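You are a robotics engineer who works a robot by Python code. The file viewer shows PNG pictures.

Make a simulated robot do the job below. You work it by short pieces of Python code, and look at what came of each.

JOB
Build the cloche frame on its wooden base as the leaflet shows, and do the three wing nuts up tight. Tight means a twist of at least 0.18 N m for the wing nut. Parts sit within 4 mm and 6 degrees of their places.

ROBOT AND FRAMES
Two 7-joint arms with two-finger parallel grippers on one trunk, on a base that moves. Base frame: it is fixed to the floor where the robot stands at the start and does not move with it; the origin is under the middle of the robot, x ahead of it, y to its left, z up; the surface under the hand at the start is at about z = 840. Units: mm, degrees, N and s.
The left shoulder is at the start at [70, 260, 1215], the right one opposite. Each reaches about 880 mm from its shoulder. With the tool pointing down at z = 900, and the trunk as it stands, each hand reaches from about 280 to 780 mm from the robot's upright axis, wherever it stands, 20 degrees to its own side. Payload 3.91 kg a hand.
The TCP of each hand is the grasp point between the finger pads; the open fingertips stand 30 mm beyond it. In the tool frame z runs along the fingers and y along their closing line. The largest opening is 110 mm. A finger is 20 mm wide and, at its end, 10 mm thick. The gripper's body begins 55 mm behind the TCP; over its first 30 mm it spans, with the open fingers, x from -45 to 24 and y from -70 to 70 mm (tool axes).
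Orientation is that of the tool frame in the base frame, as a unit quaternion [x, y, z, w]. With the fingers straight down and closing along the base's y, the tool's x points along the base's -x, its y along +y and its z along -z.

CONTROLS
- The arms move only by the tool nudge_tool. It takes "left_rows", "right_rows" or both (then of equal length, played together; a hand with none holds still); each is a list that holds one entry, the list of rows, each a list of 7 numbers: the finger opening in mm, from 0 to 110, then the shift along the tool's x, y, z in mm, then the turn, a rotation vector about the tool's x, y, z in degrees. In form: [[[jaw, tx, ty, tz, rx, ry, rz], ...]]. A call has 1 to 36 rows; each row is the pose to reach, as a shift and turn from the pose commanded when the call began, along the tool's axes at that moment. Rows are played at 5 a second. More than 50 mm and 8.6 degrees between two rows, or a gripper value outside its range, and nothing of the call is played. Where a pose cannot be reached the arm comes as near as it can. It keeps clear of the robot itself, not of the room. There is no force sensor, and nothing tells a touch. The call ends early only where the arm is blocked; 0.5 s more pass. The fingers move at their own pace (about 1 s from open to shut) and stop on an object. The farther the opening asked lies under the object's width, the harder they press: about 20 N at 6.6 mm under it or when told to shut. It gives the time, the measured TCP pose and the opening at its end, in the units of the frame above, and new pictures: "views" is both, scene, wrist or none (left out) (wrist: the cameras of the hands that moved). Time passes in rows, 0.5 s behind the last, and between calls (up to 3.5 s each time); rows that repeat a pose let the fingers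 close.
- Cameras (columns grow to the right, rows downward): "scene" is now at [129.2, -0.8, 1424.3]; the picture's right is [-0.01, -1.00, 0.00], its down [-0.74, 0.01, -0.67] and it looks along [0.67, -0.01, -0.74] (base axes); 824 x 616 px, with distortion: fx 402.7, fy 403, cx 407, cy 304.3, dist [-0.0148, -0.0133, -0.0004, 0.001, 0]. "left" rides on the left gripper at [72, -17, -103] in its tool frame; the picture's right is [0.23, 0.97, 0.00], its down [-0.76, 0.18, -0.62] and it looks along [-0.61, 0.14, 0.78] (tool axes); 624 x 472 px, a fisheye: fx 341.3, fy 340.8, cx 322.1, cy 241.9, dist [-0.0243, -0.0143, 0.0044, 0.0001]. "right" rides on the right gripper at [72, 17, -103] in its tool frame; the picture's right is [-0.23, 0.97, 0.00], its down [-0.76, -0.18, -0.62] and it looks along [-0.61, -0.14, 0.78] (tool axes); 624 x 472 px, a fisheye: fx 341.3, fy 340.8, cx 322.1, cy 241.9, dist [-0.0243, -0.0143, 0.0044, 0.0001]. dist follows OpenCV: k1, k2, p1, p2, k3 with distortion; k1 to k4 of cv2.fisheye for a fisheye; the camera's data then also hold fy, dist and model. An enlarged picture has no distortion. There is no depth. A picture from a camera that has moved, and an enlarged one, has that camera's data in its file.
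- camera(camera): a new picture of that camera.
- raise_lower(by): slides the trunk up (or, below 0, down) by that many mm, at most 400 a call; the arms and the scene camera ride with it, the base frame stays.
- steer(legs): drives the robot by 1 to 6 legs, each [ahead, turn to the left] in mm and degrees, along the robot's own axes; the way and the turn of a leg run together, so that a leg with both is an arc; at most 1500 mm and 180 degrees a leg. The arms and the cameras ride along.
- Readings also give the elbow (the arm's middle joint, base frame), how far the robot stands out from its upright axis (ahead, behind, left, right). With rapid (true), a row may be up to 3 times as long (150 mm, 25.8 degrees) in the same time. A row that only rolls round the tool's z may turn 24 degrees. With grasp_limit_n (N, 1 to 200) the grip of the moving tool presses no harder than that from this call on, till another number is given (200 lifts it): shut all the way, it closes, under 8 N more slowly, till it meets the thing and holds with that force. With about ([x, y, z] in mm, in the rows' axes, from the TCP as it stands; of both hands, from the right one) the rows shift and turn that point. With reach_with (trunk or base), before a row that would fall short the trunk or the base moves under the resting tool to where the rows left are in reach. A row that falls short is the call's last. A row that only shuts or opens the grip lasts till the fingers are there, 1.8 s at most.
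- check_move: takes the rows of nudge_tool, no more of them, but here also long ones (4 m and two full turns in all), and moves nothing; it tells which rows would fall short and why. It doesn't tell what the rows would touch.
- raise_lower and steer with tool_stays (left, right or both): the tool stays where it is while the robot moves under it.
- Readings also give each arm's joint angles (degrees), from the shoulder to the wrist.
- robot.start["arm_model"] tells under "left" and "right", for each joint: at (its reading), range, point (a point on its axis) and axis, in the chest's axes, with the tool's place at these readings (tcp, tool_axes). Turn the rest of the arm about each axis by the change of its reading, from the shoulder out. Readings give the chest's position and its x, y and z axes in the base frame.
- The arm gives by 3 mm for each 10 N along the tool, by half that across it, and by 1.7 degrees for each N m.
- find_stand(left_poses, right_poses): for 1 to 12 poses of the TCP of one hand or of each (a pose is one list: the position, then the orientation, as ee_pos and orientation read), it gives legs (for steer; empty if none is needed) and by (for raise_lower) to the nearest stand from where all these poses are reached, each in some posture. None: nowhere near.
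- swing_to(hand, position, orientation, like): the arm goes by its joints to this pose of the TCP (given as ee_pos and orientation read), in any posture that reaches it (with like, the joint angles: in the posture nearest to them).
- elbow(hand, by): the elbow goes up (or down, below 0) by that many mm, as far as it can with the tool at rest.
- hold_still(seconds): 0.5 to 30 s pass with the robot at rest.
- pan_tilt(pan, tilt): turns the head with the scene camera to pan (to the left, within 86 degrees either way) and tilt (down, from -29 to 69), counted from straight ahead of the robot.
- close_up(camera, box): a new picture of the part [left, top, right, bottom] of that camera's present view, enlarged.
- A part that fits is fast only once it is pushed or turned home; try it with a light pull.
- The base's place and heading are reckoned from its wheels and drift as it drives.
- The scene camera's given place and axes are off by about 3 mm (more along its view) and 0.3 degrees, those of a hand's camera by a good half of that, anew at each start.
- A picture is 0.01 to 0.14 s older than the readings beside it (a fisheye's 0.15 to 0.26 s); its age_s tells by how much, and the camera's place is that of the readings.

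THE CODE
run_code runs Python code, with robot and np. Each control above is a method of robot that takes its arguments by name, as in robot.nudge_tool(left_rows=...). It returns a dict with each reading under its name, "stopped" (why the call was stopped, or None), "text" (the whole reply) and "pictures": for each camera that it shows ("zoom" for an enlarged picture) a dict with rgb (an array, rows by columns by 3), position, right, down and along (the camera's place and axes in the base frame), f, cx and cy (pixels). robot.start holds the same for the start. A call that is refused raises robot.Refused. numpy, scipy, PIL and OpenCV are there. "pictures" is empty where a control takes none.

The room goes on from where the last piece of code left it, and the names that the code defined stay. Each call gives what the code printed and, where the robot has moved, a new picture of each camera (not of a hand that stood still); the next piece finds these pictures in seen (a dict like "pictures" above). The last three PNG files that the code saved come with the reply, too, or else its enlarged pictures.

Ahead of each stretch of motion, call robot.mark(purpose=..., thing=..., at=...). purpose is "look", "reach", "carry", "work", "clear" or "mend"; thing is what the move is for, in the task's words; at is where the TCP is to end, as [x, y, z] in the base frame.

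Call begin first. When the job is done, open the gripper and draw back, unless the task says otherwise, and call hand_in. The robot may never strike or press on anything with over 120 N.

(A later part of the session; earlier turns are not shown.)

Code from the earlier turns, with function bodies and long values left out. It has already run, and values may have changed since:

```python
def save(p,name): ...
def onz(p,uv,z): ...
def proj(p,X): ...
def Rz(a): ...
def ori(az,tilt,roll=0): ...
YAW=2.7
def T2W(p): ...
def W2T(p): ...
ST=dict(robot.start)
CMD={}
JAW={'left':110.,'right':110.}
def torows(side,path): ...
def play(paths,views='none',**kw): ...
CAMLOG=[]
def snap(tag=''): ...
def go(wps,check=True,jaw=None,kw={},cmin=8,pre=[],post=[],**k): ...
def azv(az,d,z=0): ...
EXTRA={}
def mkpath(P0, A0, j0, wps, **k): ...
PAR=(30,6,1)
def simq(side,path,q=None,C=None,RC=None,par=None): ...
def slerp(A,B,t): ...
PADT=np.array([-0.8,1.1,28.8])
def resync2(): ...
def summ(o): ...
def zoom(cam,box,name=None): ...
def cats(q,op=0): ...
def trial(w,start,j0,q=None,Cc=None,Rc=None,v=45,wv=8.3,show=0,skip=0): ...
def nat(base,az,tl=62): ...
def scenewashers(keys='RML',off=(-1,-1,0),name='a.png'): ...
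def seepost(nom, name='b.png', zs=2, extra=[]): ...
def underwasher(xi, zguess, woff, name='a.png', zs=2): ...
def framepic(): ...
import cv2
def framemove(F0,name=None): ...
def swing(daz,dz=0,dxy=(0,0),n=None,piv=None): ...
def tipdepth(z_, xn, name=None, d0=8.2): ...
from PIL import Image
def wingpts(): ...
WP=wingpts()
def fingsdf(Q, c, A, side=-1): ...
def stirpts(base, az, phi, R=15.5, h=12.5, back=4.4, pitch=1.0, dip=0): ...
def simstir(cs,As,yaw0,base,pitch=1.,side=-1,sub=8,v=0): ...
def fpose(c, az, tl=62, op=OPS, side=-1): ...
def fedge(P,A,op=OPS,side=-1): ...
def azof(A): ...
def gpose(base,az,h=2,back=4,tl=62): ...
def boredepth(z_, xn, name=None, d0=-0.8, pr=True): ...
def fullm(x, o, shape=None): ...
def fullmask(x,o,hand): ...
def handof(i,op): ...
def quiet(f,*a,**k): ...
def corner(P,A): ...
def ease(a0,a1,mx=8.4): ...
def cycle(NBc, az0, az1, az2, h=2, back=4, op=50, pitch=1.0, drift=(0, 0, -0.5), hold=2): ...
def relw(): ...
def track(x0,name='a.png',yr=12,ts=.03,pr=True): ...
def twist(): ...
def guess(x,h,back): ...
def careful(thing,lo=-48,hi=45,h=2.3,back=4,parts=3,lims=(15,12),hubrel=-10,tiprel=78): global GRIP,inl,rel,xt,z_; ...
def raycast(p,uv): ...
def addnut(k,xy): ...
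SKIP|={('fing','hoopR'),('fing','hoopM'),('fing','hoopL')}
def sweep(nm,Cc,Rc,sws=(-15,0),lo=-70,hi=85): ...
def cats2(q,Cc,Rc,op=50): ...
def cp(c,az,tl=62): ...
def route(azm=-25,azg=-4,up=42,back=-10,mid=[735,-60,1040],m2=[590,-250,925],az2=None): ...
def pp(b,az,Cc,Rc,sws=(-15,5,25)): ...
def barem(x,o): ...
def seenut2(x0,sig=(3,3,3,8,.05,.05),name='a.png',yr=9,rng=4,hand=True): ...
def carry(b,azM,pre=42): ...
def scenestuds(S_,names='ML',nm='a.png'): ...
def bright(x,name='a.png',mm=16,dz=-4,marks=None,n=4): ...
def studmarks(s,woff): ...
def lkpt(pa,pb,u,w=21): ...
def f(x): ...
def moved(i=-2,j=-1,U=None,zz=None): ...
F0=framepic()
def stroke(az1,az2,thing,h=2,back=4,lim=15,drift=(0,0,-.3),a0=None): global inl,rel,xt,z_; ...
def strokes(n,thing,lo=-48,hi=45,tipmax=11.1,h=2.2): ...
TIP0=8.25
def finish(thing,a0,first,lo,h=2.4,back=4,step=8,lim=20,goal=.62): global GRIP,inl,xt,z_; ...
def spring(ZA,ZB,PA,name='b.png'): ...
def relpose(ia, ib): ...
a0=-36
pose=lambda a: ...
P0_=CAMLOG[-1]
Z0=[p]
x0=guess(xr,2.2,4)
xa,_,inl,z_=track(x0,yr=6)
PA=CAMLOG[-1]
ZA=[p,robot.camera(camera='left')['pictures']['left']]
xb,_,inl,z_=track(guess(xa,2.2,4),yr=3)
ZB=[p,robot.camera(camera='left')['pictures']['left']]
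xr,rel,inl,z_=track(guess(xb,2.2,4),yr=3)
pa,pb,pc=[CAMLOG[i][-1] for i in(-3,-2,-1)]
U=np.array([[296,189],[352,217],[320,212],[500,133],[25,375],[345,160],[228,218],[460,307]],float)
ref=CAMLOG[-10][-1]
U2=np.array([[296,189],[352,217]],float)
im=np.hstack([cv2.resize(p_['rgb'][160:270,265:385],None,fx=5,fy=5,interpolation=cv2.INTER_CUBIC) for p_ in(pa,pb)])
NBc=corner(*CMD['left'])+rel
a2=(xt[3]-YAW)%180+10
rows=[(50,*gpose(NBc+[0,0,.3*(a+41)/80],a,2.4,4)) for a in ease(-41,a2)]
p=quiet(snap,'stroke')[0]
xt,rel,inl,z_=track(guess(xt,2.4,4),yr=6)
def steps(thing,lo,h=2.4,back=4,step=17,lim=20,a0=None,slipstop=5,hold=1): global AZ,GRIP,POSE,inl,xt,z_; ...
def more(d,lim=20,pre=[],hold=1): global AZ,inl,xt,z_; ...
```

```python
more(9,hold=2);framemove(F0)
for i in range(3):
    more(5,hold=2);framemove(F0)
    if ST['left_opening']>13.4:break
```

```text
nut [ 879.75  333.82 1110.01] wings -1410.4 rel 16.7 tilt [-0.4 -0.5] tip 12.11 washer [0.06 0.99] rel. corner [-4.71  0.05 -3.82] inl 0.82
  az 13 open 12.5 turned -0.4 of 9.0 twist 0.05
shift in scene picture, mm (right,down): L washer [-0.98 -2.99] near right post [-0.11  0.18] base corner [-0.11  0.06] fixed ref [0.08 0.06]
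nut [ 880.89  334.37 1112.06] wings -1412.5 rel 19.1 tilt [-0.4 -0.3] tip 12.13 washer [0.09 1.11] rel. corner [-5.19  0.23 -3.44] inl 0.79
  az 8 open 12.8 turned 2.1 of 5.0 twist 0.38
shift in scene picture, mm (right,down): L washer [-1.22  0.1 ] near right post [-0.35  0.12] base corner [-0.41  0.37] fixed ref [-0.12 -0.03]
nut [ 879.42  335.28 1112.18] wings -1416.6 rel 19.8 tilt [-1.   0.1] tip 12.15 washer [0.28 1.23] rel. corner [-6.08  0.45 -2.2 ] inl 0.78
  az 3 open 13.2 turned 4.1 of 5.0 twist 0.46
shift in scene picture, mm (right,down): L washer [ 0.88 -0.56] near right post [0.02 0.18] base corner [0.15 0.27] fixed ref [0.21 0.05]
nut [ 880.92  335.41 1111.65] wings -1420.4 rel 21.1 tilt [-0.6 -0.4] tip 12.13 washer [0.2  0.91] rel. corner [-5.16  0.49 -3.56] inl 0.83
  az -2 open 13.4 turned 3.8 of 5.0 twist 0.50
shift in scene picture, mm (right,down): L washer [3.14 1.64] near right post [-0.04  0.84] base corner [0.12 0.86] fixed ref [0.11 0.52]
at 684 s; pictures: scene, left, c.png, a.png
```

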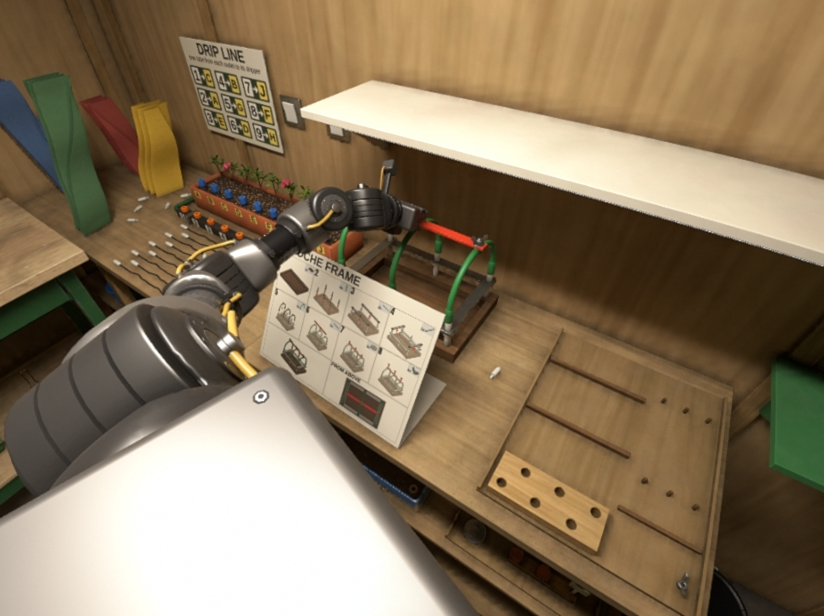

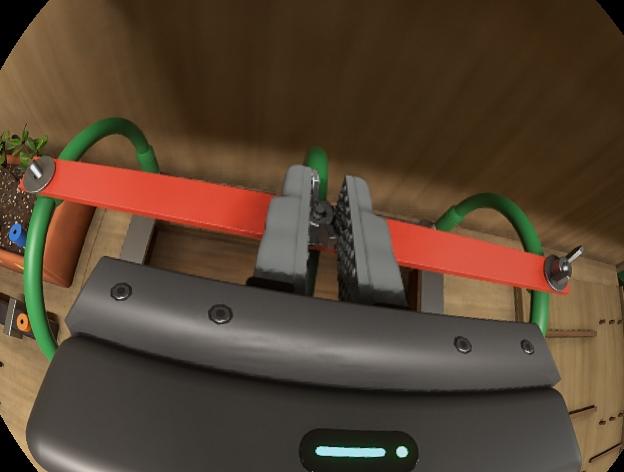

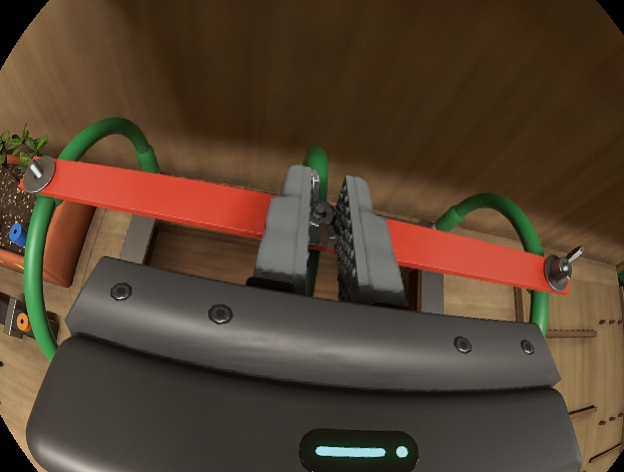

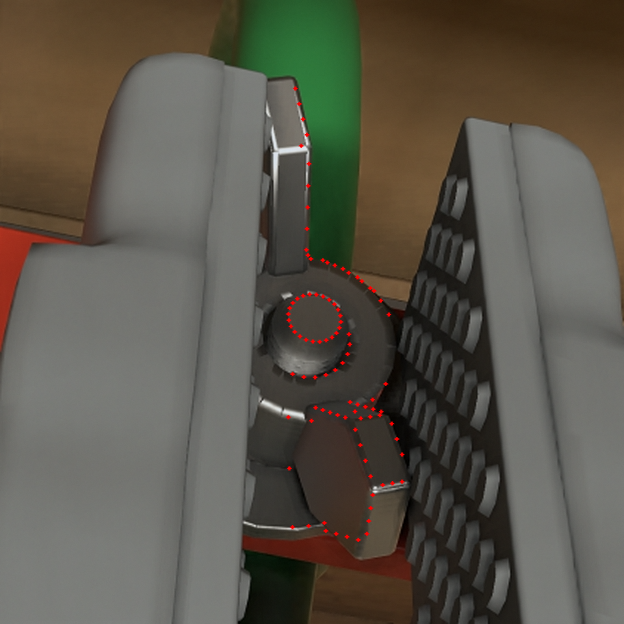

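```python
P0_=CAMLOG[-1];Z0=[P0_[-1]]
r=play({'left':[(0,*CMD['left'])]*2})
p=snap('check b');PA=CAMLOG[-1];ZA=[p,robot.camera(camera='left')['pictures']['left']];print('twist',twist(),ST['left_opening']);xb,_,inl,z_=track(guess(xt,3,5),yr=3)
r=play({'left':[(50,*CMD['left'])]*2})
p=snap('check c');ZB=[p,robot.camera(camera='left')['pictures']['left']];print('twist',twist());xr,rel,inl,z_=track(guess(xb,2.4,5),yr=3)
print('lag');spring(Z0,ZA,P0_,'c.png');print('spring-back');spring(ZA,ZB,PA);framemove(F0)
```

```text
t 684.4 left tipT [ 891.9   335.38 1123.06] err [ 1.86 -0.41 -1.8 ] [0.18, -0.1, 0.44] open 13.4 q [19.2, 57.3, -4.1, 79.4, -29.0, -26.9, -115.8] sw -26 clr (8.1, 'fing', 'ridge') cz 1407.8 stopped None
cam-cmd [ 2.25 -0.06 -0.61] [ 0.17 -0.14  0.53] cam-meas [0.39 0.35 1.18] [-0.01 -0.04  0.09]
twist 0.4848136153101007 13.4
nut [ 880.87  335.53 1111.82] wings -1420.5 rel 21.0 tilt [-0.5 -0.2] tip 12.15 washer [0.2  0.83] rel. corner [-5.3   0.53 -3.46] inl 0.78
t 685.4 left tipT [ 892.02  335.41 1123.  ] err [ 2.08 -0.12 -1.7 ] [-0.1, 0.25, 0.01] open 50.4 q [19.6, 57.4, -4.1, 78.9, -30.1, -26.3, -115.5] sw -26 clr (7.0, 'fing', 'ridge') cz 1407.8 stopped None
cam-cmd [ 1.7  -1.04 -1.38] [-0.12  0.31  0.1 ] cam-meas [-0.37 -0.92  0.32] [-0.02  0.06  0.09]
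twist 0.052834744123527254
nut [ 879.42  334.98 1110.84] wings -1419.6 rel 22.5 tilt [-0.4 -0.1] tip 12.15 washer [0.01 0.61] rel. corner [-6.04  1.13 -3.52] inl 0.83
lag
n 31 med 0.13 hand moved [-0.17  0.15 -0.02] turned [-0.035, -0.089, -0.093] sd [0.229, 0.263, 0.185, 0.019, 0.055, 0.012] -> 0.05 N m
spring-back
n 20 med 0.11 hand moved [0.27 0.05 0.33] turned [-0.239, 0.435, -0.485] sd [0.407, 0.409, 0.213, 0.028, 0.087, 0.013] -> 0.29 N m
shift in scene picture, mm (right,down): L washer [-0.08  6.57] near right post [0.06 0.7 ] base corner [-0.2   0.36] fixed ref [0.07 0.52]
at 685 s; pictures: scene, left, a.png, c.png, b.png
```

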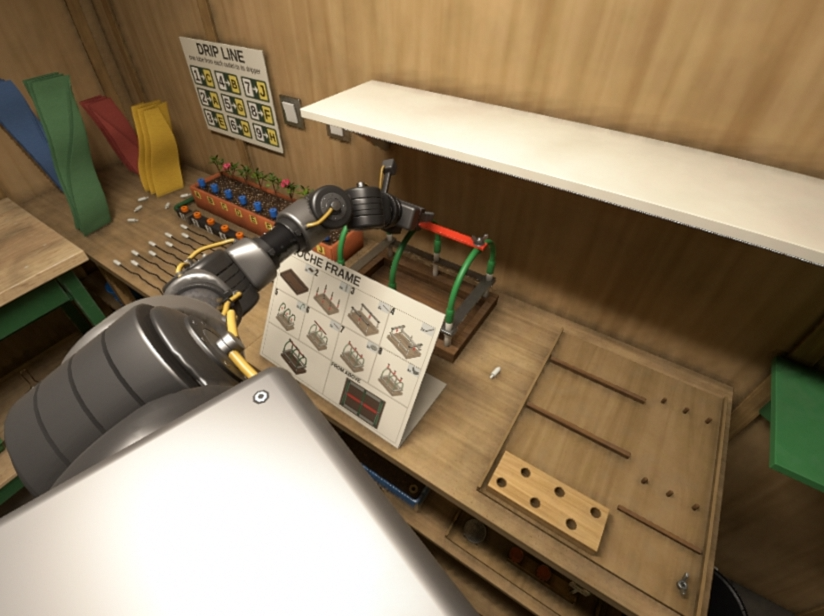

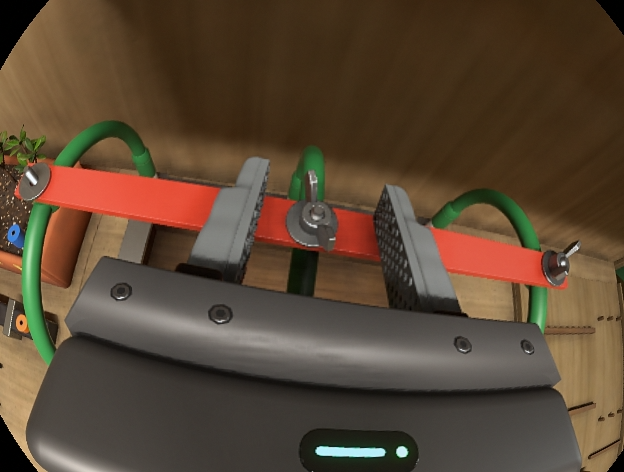

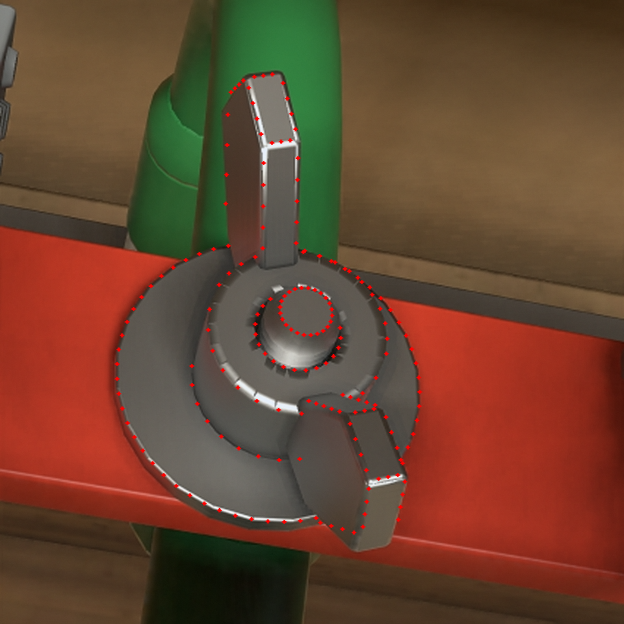

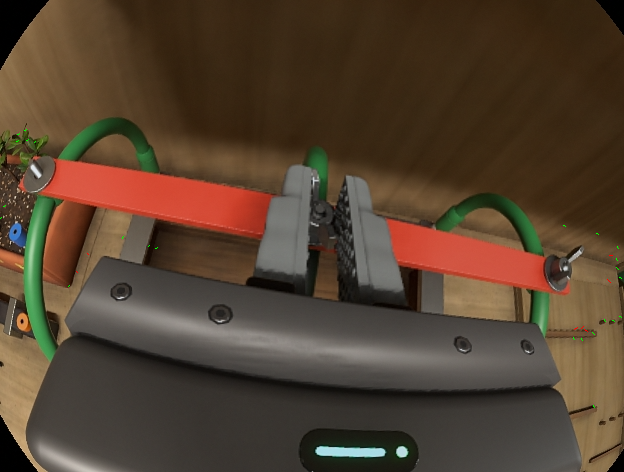

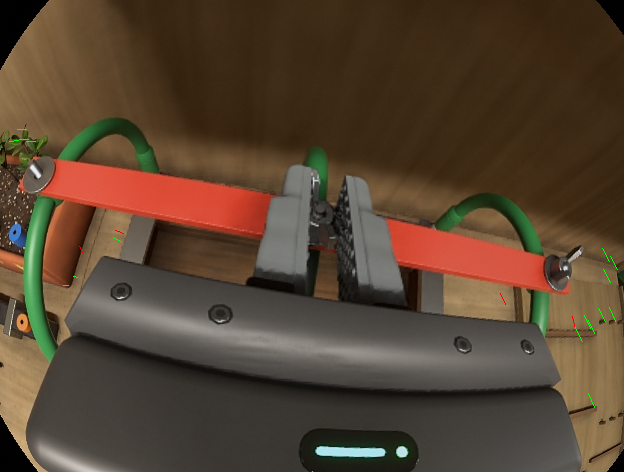

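```python
XM=xr.copy();TIP0M=TIP0;TIP0=8.495
x0=np.r_[T2W([877.5,175.5,1110.5]),-1305.2+YAW,0,0,12.11,0,0];xR,relR,inl,z_=track(x0,yr=3,name='a.png')
Pc,Ac=CMD['left'];nbM=corner(Pc,Ac)+rel;print(nbM,W2T(XM[:3]))
offs=W2T(XM[:3])-nbM;Rb=np.r_[W2T(xR[:3])[:2],1111.]-offs;print(offs,Rb)
del EXTRA['nutR'];aR=62
w=[(*gpose(nbM+azv(-2,-33,4),0,2.4,4),50),(*gpose(nbM+[-42,-70,6],28,2.4,4),50),(*gpose(Rb+azv(aR,-36,4)+[-8,4,0],aR-6,2.4,4),50),(*gpose(Rb+azv(aR,-14,2),aR,2.4,4),50,.6),(*gpose(Rb+azv(aR,-10,2),aR,2.4,4),50,.15)]
pth,res=trial(w,CMD['left'],50,v=35,show=1)
for j,P_,A_ in pth:
    a=azof(A_);print(round(a),[[round(float(fingsdf(b_+WP@Rz(y_).T,fedge(P_,A_,j,s),ori(a,62,180),s).min()),1) for s in(-1,1)] for b_,y_ in((nbM,XM[3]-YAW),(Rb,135))],end=' | ')
```

```text
nut [ 877.12  178.1  1111.1 ] wings -1304.7 rel -42.6 tilt [-1.   0.3] tip 12.07 washer [-0.53 -0.45] rel. corner [  -2.69 -155.73   -3.25] inl 0.8
[ 877.84  336.02 1112.32] [ 879.42  334.98 1110.84]
[ 1.58 -1.04 -1.49] [ 875.54  179.14 1112.49]
   12 9fing/ridge e0 j6:8 dq20 sw-22 [  59.   33.  -67.   67.   20. -105.  -97.]
   12 9fing/ridge e0 j6:8 dq17 sw-22 [  59.   33.  -64.   67.   13. -105.  -92.]
[ 878.  335. 1126.] [  16.   59.   -3.   83.  -29.  -27. -113.] -24 (9.3, 'fing', 'ridge')
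[ 858.  335. 1127.] [  10.   60.   -1.   89.  -27.  -31. -109.] -22 (18.5, 'fing', 'ridge')
[ 851.  318. 1128.] [  12.   59.   -5.   95.  -23.  -44. -105.] -23 (20.5, 'fing', 'ridge')
[ 848.  298. 1129.] [  16.   56.  -12.   98.  -17.  -58. -104.] -25 (19.1, 'fing', 'ridge')
[ 845.  278. 1129.] [  23.   54.  -22.   99.   -7.  -71. -105.] -26 (18.4, 'fing', 'ridge')
[ 846.  251. 1129.] [  34.   53.  -39.   97.    7.  -82. -106.] -23 (14.9, 'fing', 'ridge')
[ 850.  219. 1129.] [  45.   49.  -55.   93.   14.  -92. -102.] -20 (12.4, 'fing', 'ridge')
[ 853.  187. 1128.] [  53.   43.  -63.   86.   15. -101.  -97.] -19 (11.9, 'fing', 'ridge')
[ 858.  163. 1127.] [  57.   36.  -66.   77.   14. -106.  -93.] -21 (10.8, 'cam', 'lamp')
[ 871.  173. 1126.] [  58.   33.  -65.   69.   14. -105.  -92.] -23 (10.4, 'fing', 'ridge')
[ 874.  177. 1126.] [  59.   33.  -64.   67.   13. -105.  -92.] -23 (10.0, 'fing', 'ridge')
[ 875.  178. 1126.] [  59.   33.  -64.   67.   13. -105.  -92.] -23 (10.2, 'fing', 'ridge')
-1 [[15.9, 17.3], [167.2, 105.3]] | 1 [[18.5, 18.5], [166.2, 106.2]] | 8 [[12.1, 32.6], [149.6, 89.5]] | 17 [[18.5, 46.4], [129.2, 66.6]] | 25 [[32.2, 57.2], [109.1, 45.6]] | 33 [[48.9, 72.5], [82.4, 19.2]] | 41 [[71.1, 88.4], [53.2, -5.5]] | 49 [[98.7, 107.1], [28.4, 4.0]] | 56 [[122.1, 122.1], [19.4, 14.1]] | 61 [[114.7, 114.7], [8.8, 5.6]] | 62 [[110.9, 110.9], [6.7, 6.7]] | 62 [[109.8, 109.8], [6.7, 6.7]] |
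at 685 s; pictures: a.png
```

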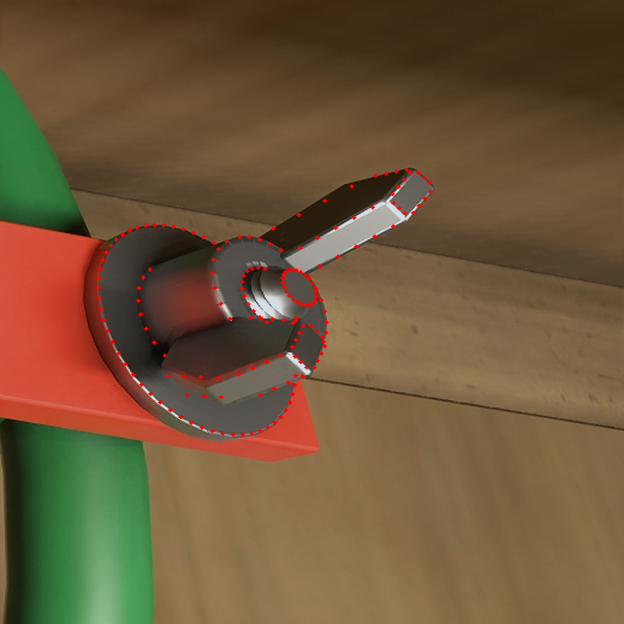

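```python
addnut('R',(877.3,177.5));addnut('M',(880,335));SKIP|={('fing','nutR'),('fing','nutM')}
w=[(*gpose(nbM+azv(-2,-36,4),0,2.4,4),50),(*gpose(nbM+[-56,-80,6],18,2.4,4),50),(*gpose(Rb+[-56,-12,6],42,2.4,4),50),(*gpose(Rb+azv(aR,-38,4)+[-3,2,0],aR-4,2.4,4),50),(*gpose(Rb+azv(aR,-6,1.5),aR,2.4,4),50,.7),(*gpose(Rb+azv(aR,-3,1.5),aR,2.4,4),50,.12)]
pth,res=trial(w,CMD['left'],50,v=35)
mn=99
for (j,P_,A_),(j2,P2,A2) in zip(pth[:-1],pth[1:]):
    d=[]
    for t in(0,.33,.67):
        Pm,Am=P_+(P2-P_)*t,slerp(A_,A2,t);a=azof(Am);d.append([min(float(fingsdf(b_+WP@Rz(y_).T,fedge(Pm,Am,j,s),ori(a,62,180),s).min()) for s in(-1,1)) for b_,y_ in((nbM,XM[3]-YAW),(Rb,135))])
    print(round(a),np.min(d,0).round(1),end=' | ');mn=min(mn,np.min(d))
print(mn)
```

```text
13 9fing/ridge e0 j6:8 dq23 sw-23 [  59.   33.  -65.   66.   17. -104.  -95.]
   13 9fing/ridge e0 j6:8 dq19 sw-23 [  58.   33.  -63.   67.   11. -103.  -91.]
0 [ 15.9 105.2] | 4 [12.9 91.4] | 11 [15.8 65.7] | 18 [30.5 39.4] | 25 [49.3 15.1] | 33 [69.2 11.6] | 41 [94.  21.8] | 49 [115.8  25.1] | 56 [123.3  16. ] | 61 [114.2   5.6] | 62 [105.8   6.3] | 62 [103.6   6.7] | 5.559535666010515
at 685 s; pictures: none, as the robot has not moved
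```

```python
w=[(*x[:2],50 if i<3 else 60,*x[3:]) for i,x in enumerate(w)]
robot.mark(purpose='reach',thing='first wing nut',at=list(map(float,w[-1][0])))
r=go(w,v=35,w=8.3,blend=15,cmin=4)
p=snap('at R again');save(p,'c.png');x0=xR.copy();x0[:3]=T2W(np.array([877.3,177,1111]));xt,rel,inl,z_=track(x0,yr=6);framemove(F0)
```

```text
13 rows; sim end [  59.   33.  -65.   66.   17. -104.  -95.] sw-23 min (9.2, 'fing', 'ridge') every row is in reach
t 688.5 left tipT [ 880.78  186.46 1122.48] err [ 2.77  0.52 -2.94] [0.19, 0.07, -0.27] open 60.2 q [58.6, 33.0, -63.9, 65.5, 13.4, -102.7, -92.4] sw -23 clr (15.1, 'fing', 'ridge') cz 1407.1 stopped None
cam-cmd [ 2.77 -0.29 -2.8 ] [ 0.2   0.15 -0.18] cam-meas [ 0.   -0.81  0.14] [0.01 0.08 0.1 ]
nut [ 880.5   175.53 1111.11] wings -1305.6 rel 72.4 tilt [-0.  -0.8] tip 12.11 washer [-0.82 -0.49] rel. corner [-2.95 -3.52 -2.51] inl 0.84
shift in scene picture, mm (right,down): L washer [-0.82  0.48] near right post [-0.42  0.49] base corner [0.28 2.28] fixed ref [-0.33  0.37]
at 689 s; pictures: scene, left, c.png, a.png
```

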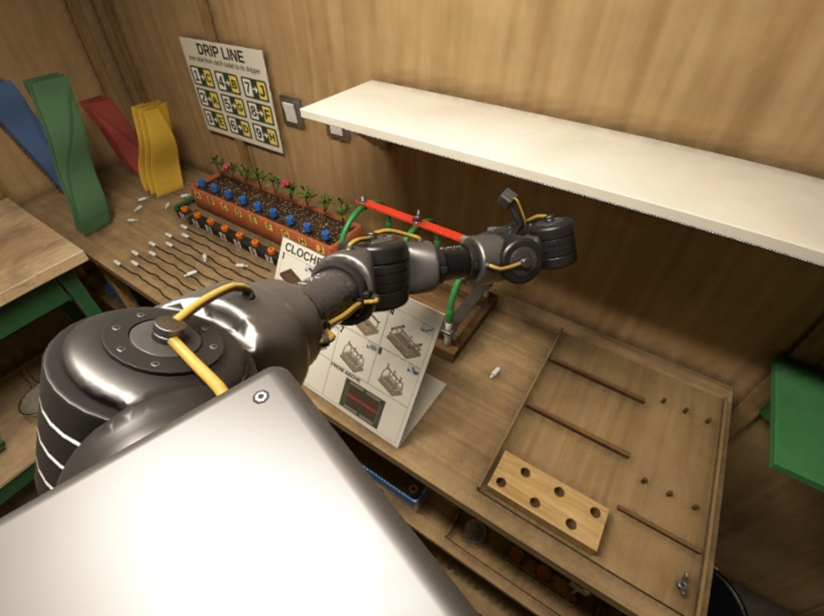

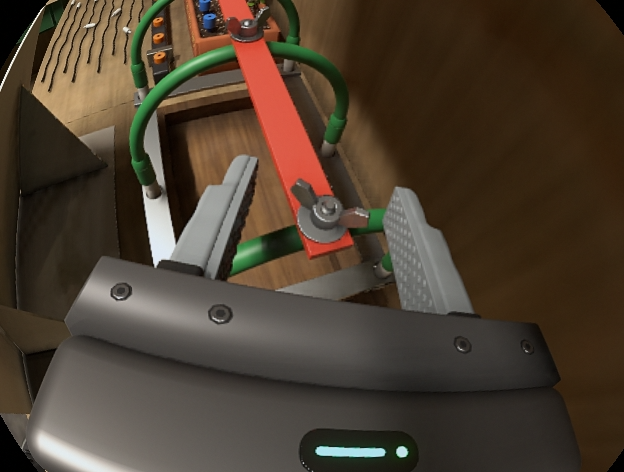

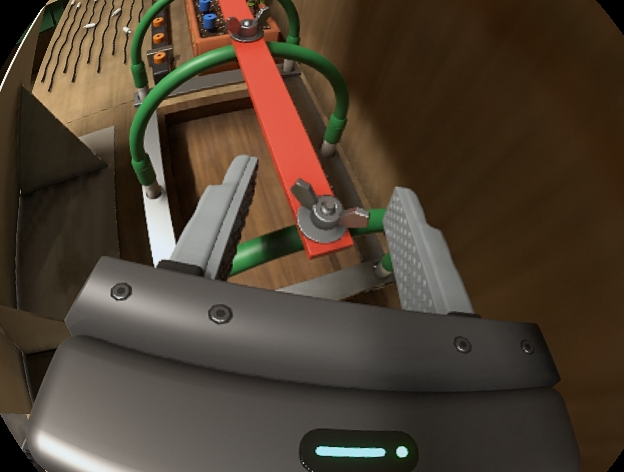

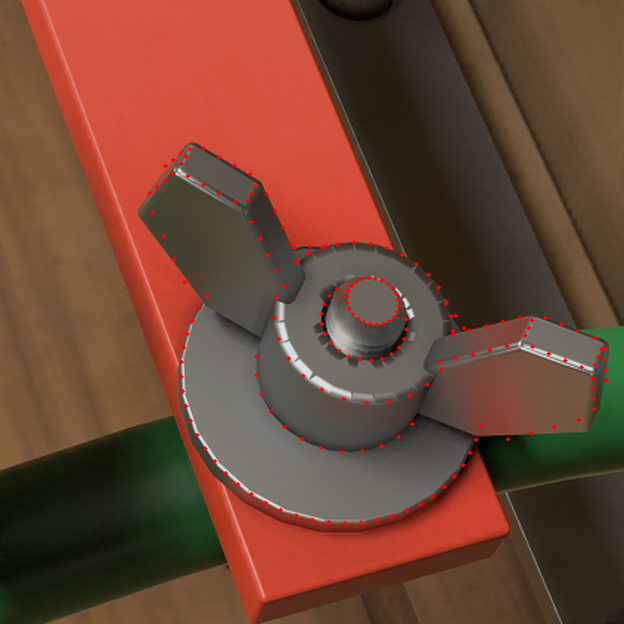

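```python
NBc=corner(*CMD['left'])+rel;a0=azof(CMD['left'][1]);h,back=2.4,4;g=gpose(NBc,a0,h,back);GRIP=(NBc,a0,h,back)
POSE=lambda a:gpose(NBc+[0,0,(a-a0)/360+.3*(a-a0)/90],a,h,back);AZ=a0;pre=[(60,*g)]*2+[(0,*g)]*3;rw=relw();F0=framepic()
robot.mark(purpose='work',thing='first wing nut',at=list(map(float,POSE(20)[0])))
for i in range(4):
    s=more(10,20,pre,hold=2);pre=[];framemove(F0)
    if twist()>.55 or abs(s-rw)>3:break
```

```text
nut [ 878.33  176.36 1110.92] wings -1314.7 rel 72.9 tilt [-0.2 -0.5] tip 12.09 washer [-0.84 -0.43] rel. corner [-4.34  0.11 -3.23] inl 0.87
  az 52 open 36.0 turned 9.0 of 10.0 twist 0.28
shift in scene picture, mm (right,down): L washer [ 1.1  -0.51] near right post [0.13 0.  ] base corner [0.12 0.37] fixed ref [0.02 0.07]
nut [ 878.97  177.34 1111.2 ] wings -1323.5 rel 74.1 tilt [-0.1 -0.4] tip 12.11 washer [-0.79 -0.43] rel. corner [-4.52  0.16 -3.11] inl 0.83
  az 42 open 36.0 turned 8.9 of 10.0 twist 0.27
shift in scene picture, mm (right,down): L washer [ 2.1  -0.97] near right post [ 0.26 -0.16] base corner [ 0.81 -0.3 ] fixed ref [0.05 0.04]
nut [ 877.68  175.16 1110.7 ] wings -1324.9 rel 82.5 tilt [-0.5 -0.4] tip 12.12 washer [-0.77 -0.41] rel. corner [-5.43  0.09 -3.1 ] inl 0.88
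  az 32 open 36.8 turned 1.3 of 10.0 twist 0.47
shift in scene picture, mm (right,down): L washer [ 1.93 -0.72] near right post [0.1  0.09] base corner [1.19 0.04] fixed ref [-0.03  0.06]
at 693 s; pictures: scene, left, c.png, a.png
```

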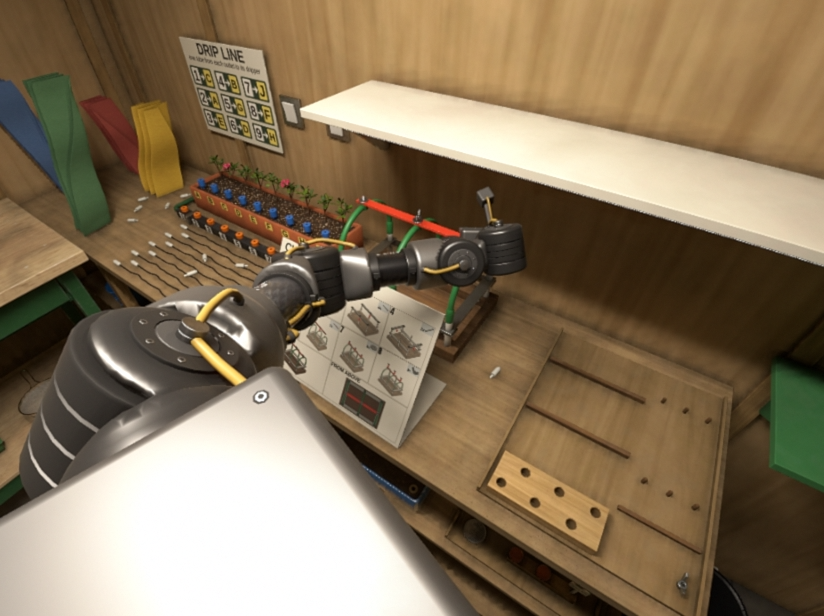

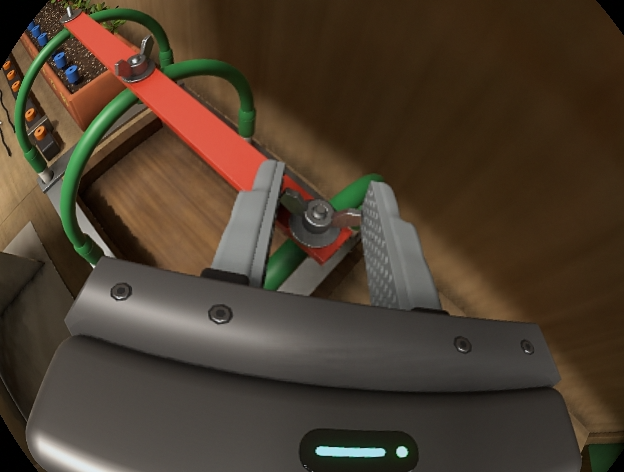

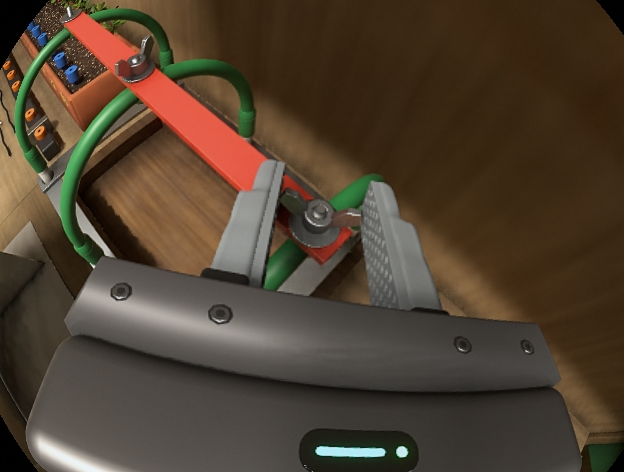

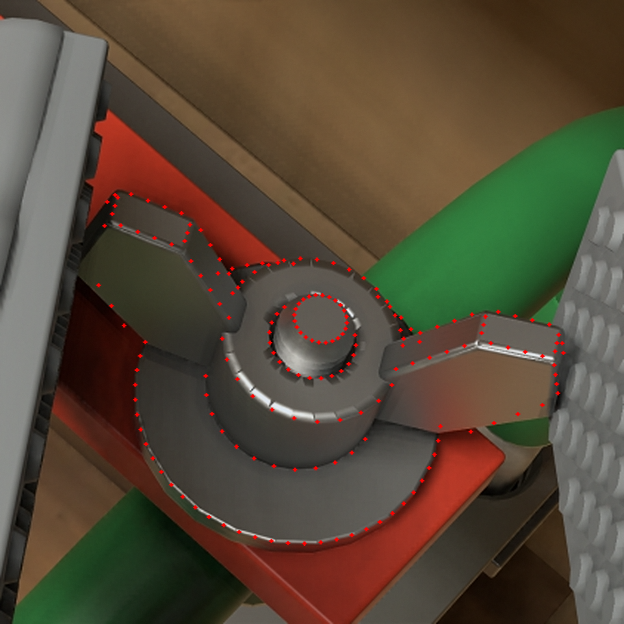

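```python
PA=CAMLOG[-1];ZA=[PA[-1],robot.camera(camera='left')['pictures']['left']]
r=play({'left':[(56,*CMD['left'])]*2})
p=snap('check c');ZB=[p,robot.camera(camera='left')['pictures']['left']];print('twist',twist());xr,rel,inl,z_=track(guess(xt,3,5),yr=3)
print('spring-back');spring(ZA,ZB,PA);framemove(F0)
```

```text
t 694.5 left tipT [ 887.72  182.58 1121.96] err [ 2.03  0.49 -3.05] [0.16, 0.27, -0.07] open 55.4 q [46.0, 45.0, -51.7, 87.3, 6.1, -82.5, -103.0] sw -23 clr (5.8, 'fing', 'ridge') cz 1406.5 stopped None
cam-cmd [ 1.33 -0.12 -2.59] [ 0.06  0.35 -0.13] cam-meas [-0.7  -0.61  0.46] [-0.11  0.08 -0.06]
twist -0.09874948068251303
nut [ 877.82  175.91 1110.59] wings -1324.5 rel 83.5 tilt [-0.5 -0.5] tip 12.14 washer [-0.77 -0.41] rel. corner [-4.81  0.83 -2.82] inl 0.87
spring-back
n 42 med 0.15 hand moved [-0.08  0.42 -0.4 ] turned [0.018, 0.079, -0.724] sd [0.467, 0.335, 0.515, 0.059, 0.051, 0.04] -> 0.43 N m
shift in scene picture, mm (right,down): L washer [ 0.53 -0.22] near right post [0.46 0.14] base corner [ 0.96 -0.13] fixed ref [0.28 0.13]
at 694 s; pictures: scene, left, a.png, b.png
```

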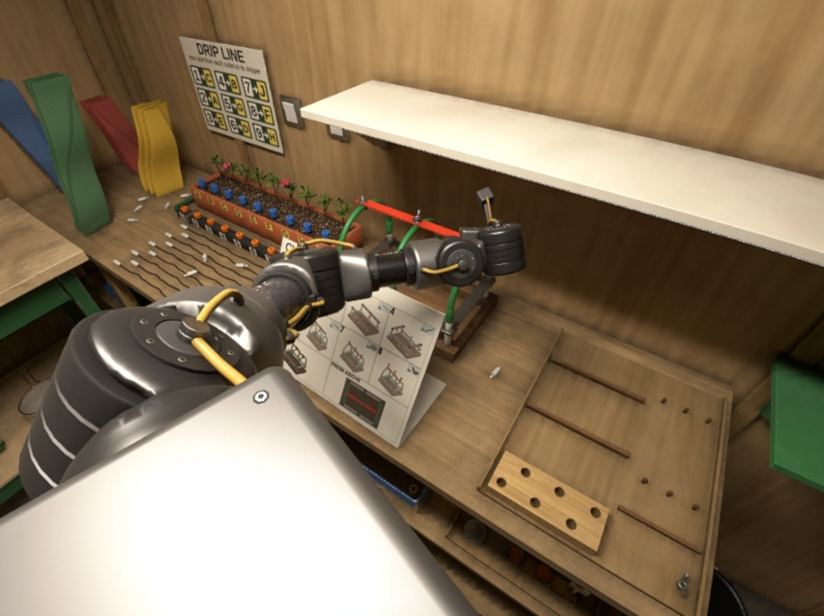

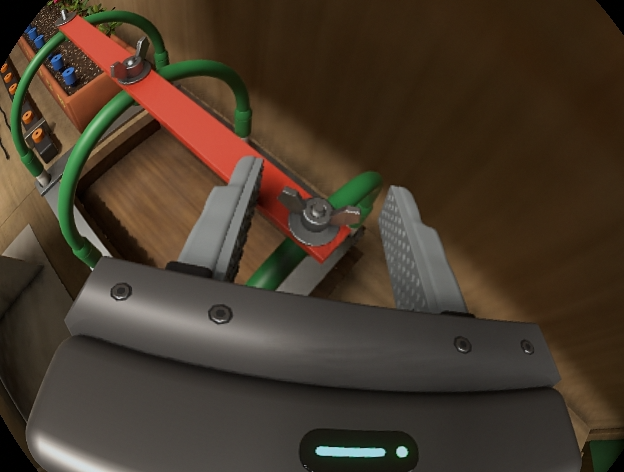

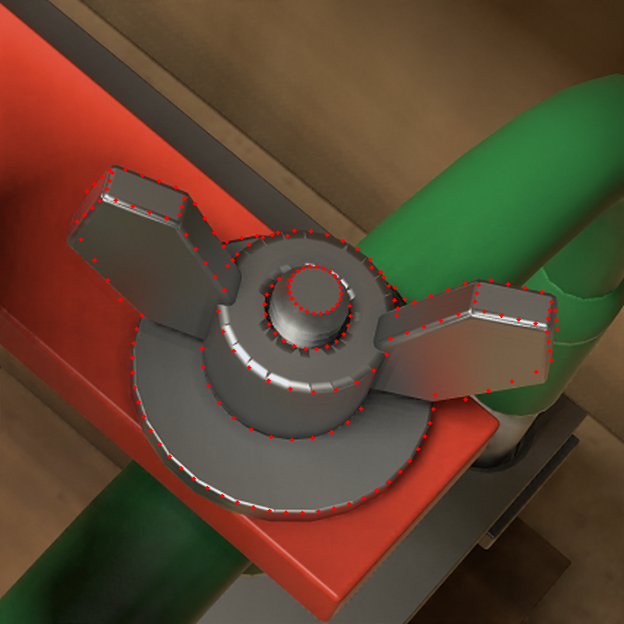

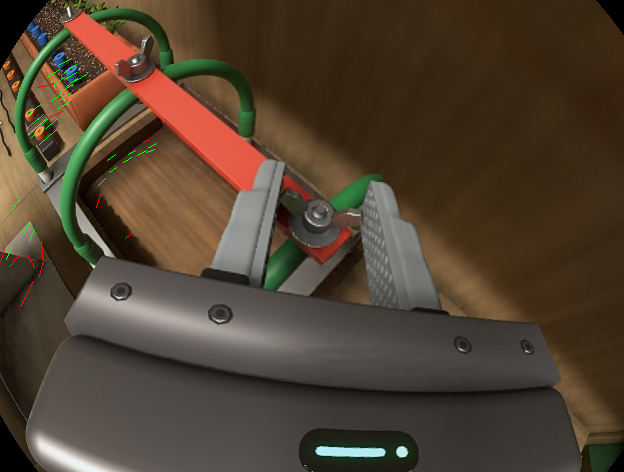

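```python
XR=xr.copy();Pc,Ac=CMD['left'];nbR=corner(Pc,Ac)+rel;aN=azof(Ac)
resync2();nbR=corner(*CMD['left'])+rel
b2=np.array([551.9,-379.5,848.8]);GRIPW=14
for azg in(-18,-25):
  for azm in(-15,-28):
    w=[(*gpose(nbR+azv(aN,-36,4),aN-5,2.4,4),56),(*cp([812,100,1112],5),21),(*cp([745,-70,1040],azm),21),(*cp([590,-330,925],(azm+azg)/2),21),(*cp(b2+azv(azg,-5,50),azg),21),(*cp(b2+azv(azg,-6,44),azg),21,.2)]
    print(azg,azm);pth,res=trial(w+[(*gpose(b2,azg,2.6,4),21,.3)],CMD['left'],56,skip=3);print('    ',cats(res[0][-1][0],21))
```

```text
resync by [ 1.68  0.19 -2.82]
-18 -15
   23 -4fing/rimR e0 j2:6 dq14 sw-55 [  30.  -17. -101.   42.   50.  -52. -123.]
   23 -4fing/rimR e0 j2:7 dq14 sw-41 [  34.  -16. -109.   44.   45.  -59. -112.]
     arm 108/table fing -4/rimR body 20/table cam 117/rimN
-18 -28
   23 -4fing/rimR e0 j2:4 dq12 sw-71 [  25.  -19.  -89.   40.   54.  -42. -135.]
   23 -4fing/rimR e0 j2:6 dq11 sw-56 [  30.  -17. -100.   42.   51.  -51. -124.]
     arm 112/table fing -4/rimR body 20/table cam 117/rimN
-25 -15
   23 -4fing/rimR e0 j2:11 dq12 sw-50 [  31.  -12.  -99.   50.   48.  -48. -127.]
   23 -4fing/rimR e0 j2:12 dq12 sw-37 [  35.  -11. -109.   51.   44.  -55. -115.]
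     arm 104/table fing -4/rimR body 14/rimN cam 116/rimN
-25 -28
   23 -4fing/rimR e0 j2:10 dq10 sw-63 [  26.  -13.  -89.   49.   50.  -40. -138.]
   23 -4fing/rimR e0 j2:11 dq10 sw-51 [  30.  -12.  -98.   50.   48.  -47. -128.]
     arm 107/table fing -4/rimR body 14/rimN cam 116/rimN
at 694 s; pictures: none, as the robot has not moved
```

```python
azg=-20;azm=-8
w=[(*gpose(nbR+azv(aN,-36,4),aN-5,2.4,4),56),(*cp([812,100,1112],8),21),(*cp([745,-70,1040],azm),21),(*cp([590,-330,925],-16),21),(*cp(b2+azv(azg,-5,50),azg),21),(*cp(b2+azv(azg,-6,44),azg),21,.2)]
pth,res=trial(w,CMD['left'],56,skip=3)
print([(j,round(min(float(fingsdf(nbR+WP@Rz(XR[3]-YAW).T,fedge(P_,A_,j,s),ori(azof(A_),62,180),s).min()) for s in(-1,1)),1)) for j,P_,A_ in pth[:7]])
robot.mark(purpose='reach',thing='third wing nut',at=list(map(float,gpose(b2,azg,2.6,4)[0])))
r=go(w,v=45,w=8.3,blend=15,cmin=3)
p=snap('above N2');save(p,'c.png');xn,rel,z_=seenut2(np.r_[T2W(b2),YAW,0,0],rng=6)
u=proj(p,xn[:3]);zz=zoom('left',[u[0]-70,u[1]-80,u[0]+90,u[1]+80]);save(zz,'b.png');framemove(F0)
```

```text
19 30fing/rimR e0 j2:11 dq15 sw-22 [  44.  -11. -119.   62.   46.  -73. -108.]
   19 30fing/rimR e0 j2:11 dq15 sw-17 [  46.  -11. -121.   64.   40.  -75. -100.]
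[(56, 8.3), (21, 23.7), (21, 41.1), (21, 53.6), (21, 67.1), (21, 110.0), (21, 156.8)]
19 rows; sim end [  44.  -11. -119.   62.   46.  -73. -108.] sw-23 min (13.3, 'fing', 'ridge') every row is in reach
t 698.6 left tipT [ 554.56 -379.4   901.66] err [ 2.13 -0.91 -0.16] [0.03, -0.11, 0.02] open 20.4 q [42.0, -11.3, -116.3, 60.6, 48.8, -70.9, -112.8] sw -27 clr (31.9, 'fing', 'rimR') cz 1407.1 stopped None
cam-cmd [ 0.75 -1.15  1.17] [ 0.07 -0.2  -0.  ] cam-meas [-1.38 -0.24  1.33] [ 0.03 -0.09 -0.02]
fit n 68 med 0.51 inl 0.69 sd [0.17 0.12 0.46 0.09 0.05 0.05]
nut [ 548.37 -378.13  849.27] wings -0.4 rel 19.6 tilt [-0. -0.] rel. corner [  1.05   0.85 -44.76]
shift in scene picture, mm (right,down): L washer [ 0.36 -0.83] near right post [ 0.27 -0.46] base corner [ 0.19 -1.28] fixed ref [ 0.35 -0.41]
at 699 s; pictures: scene, left, c.png, a.png, b.png
```

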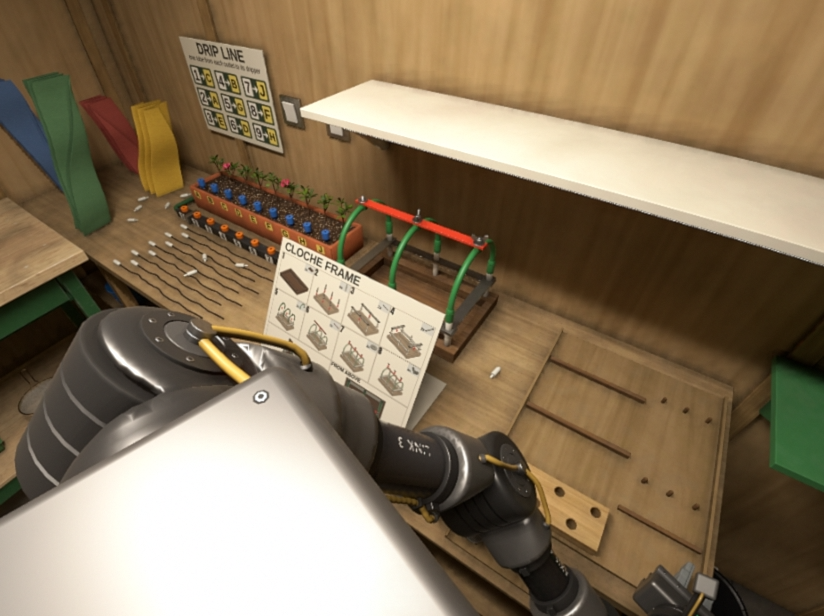

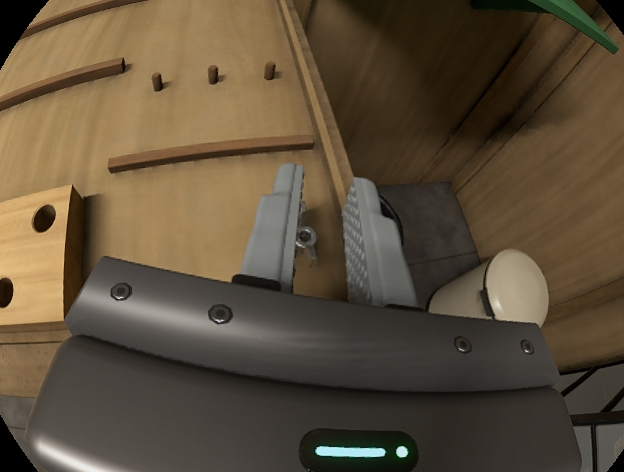

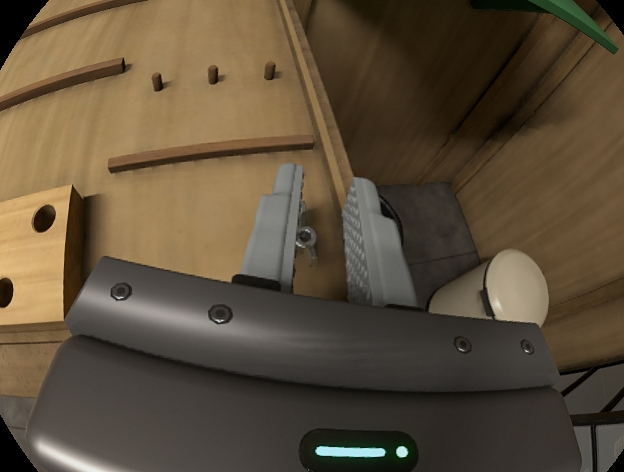

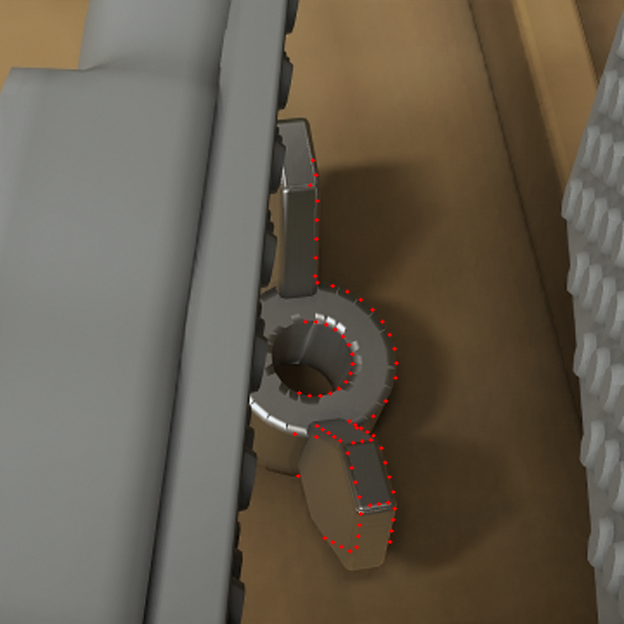

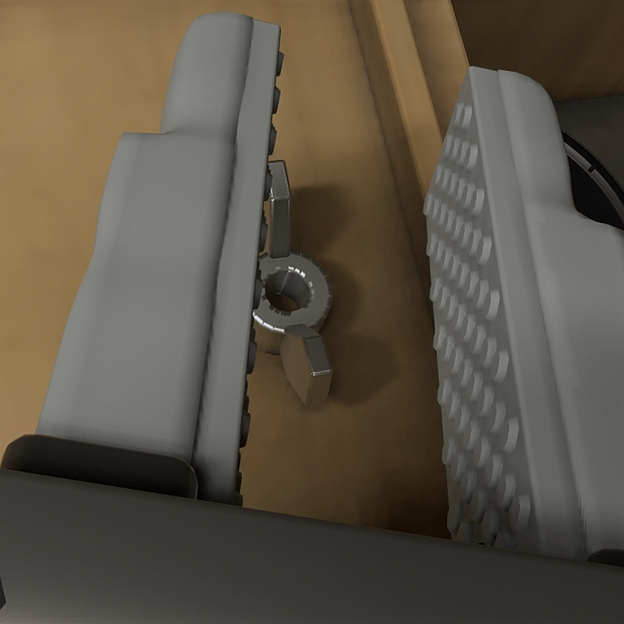

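```python
for uv in((352,20),(385,130),(422,255)):print('foot',W2T(onz(zz,np.array(uv,float),849.3)-xn[:3]))
for uv in((374,10),(398,90),(424,180)):print('top',W2T(onz(zz,np.array(uv,float),862)-xn[:3]),W2T(onz(zz,np.array(uv,float),859)-xn[:3]))
for uv in((470,0),(575,390)):print('foot',W2T(onz(z_,np.array(uv,float),849.3)-xn[:3]))
Pc,Ac=CMD['left'];c0=corner(Pc,Ac);az=azof(Ac);nbc=c0+rel+[0,0,-.2]
for azg in(-20,-17,-14):
    rows=mkpath(Pc,Ac,21,[(*gpose(nbc,azg,2.6,3.5),21)],v=10)
    for par in(PAR,'th'):
        o_=simq('left',rows,None,None,None,par);print(azg,summ(o_),o_[-1][0].round())
    print(robot.check_move(left_rows=[torows('left',rows)])['text'])
    P_,A_=rows[-1][1:];pts=np.array([[x,10.5+t,z] for x in(-10,-5,0,5,10) for z,t in((0,10),(-10,10),(-20,10),(-24,16),(-35,16))]);X_=np.array([W2T(P_+A_@(PADT+v)) for v in pts])-nbc;print('  right finger reaches y',X_[X_[:,2]<14][:,1].min().round(1))
```

```text
foot [ 52.1  -24.86   0.03]
foot [ 29.88 -25.23   0.03]
foot [  6.37 -25.55   0.03]
top [ 45.15 -24.23  12.73] [ 47.18 -25.44   9.73]
top [ 29.83 -24.39  12.73] [ 31.59 -25.6    9.73]
top [ 13.5  -24.4   12.73] [ 14.97 -25.61   9.73]
foot [ 36.72 -24.86   0.03]
foot [ -2.94 -24.47   0.03]
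-20 -1fing/rimR e0 j2:9 dq2 sw-32 [  37.  -13. -114.   49.   43.  -62. -107.]
-20 -1fing/rimR e0 j2:9 dq2 sw-28 [  39.  -13. -117.   50.   40.  -64. -103.]
every row is in reach
  right finger reaches y -22.1
-17 -1fing/rimR e0 j2:7 dq3 sw-34 [  36.  -15. -114.   46.   43.  -64. -106.]
-17 -1fing/rimR e0 j2:7 dq3 sw-30 [  38.  -15. -116.   47.   40.  -66. -101.]
every row is in reach
  right finger reaches y -22.0
-14 -1fing/rimR e0 j2:5 dq4 sw-37 [  36.  -17. -114.   43.   43.  -65. -104.]
-14 -1fing/rimR e0 j2:6 dq3 sw-32 [  37.  -17. -116.   44.   40.  -68. -100.]
every row is in reach
  right finger reaches y -21.9
at 699 s; pictures: scene
```

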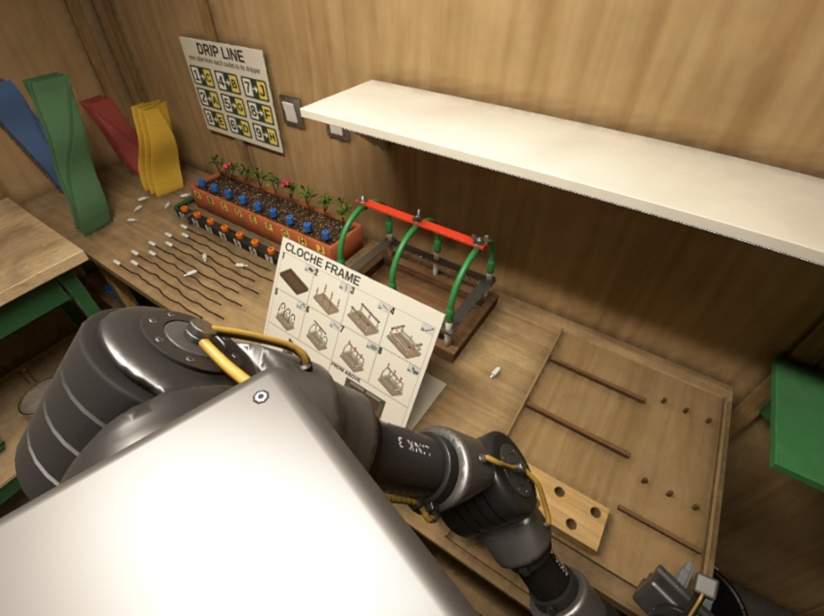

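```python
azg=-16;tb=nbc+azv(azg+90,.7)
w=[(*gpose(tb+azv(azg,-2,22),azg,2.8,3.5),21),(*gpose(tb+[0,0,3],azg,2.8,3.5),21,.6),(*gpose(tb,azg,2.8,3.5),21,.14)]
r=go(w,v=14,w=6,blend=6,cmin=-4)
p=snap('at N2');save(p,'c.png');xn,rel,z_=seenut2(xn)
```

```text
8 rows; sim end [  36.  -16. -114.   45.   43.  -65. -105.] sw-35 min (-0.8, 'fing', 'rimR') every row is in reach
t 701.1 left tipT [ 559.78 -379.12  859.1 ] err [ 2.45 -1.15 -0.6 ] [-0.23, -0.14, 0.05] open 20.4 q [41.8, -15.4, -120.8, 48.8, 29.5, -70.5, -87.3] sw -19 clr (-1.5, 'fing', 'rimR') cz 1407.3 stopped None
cam-cmd [ 2.41 -0.57  0.15] [-0.25 -0.14  0.07] cam-meas [-0.04  0.58  0.74] [-0.02  0.    0.02]
fit n 115 med 0.52 inl 0.79 sd [0.08 0.04 0.14 0.06 0.05 0.05]
nut [ 549.57 -379.44  849.07] wings -0.2 rel 15.8 tilt [-0.1  0. ] rel. corner [-3.42 -2.53 -1.79]
at 701 s; pictures: scene, left, c.png, a.png
```

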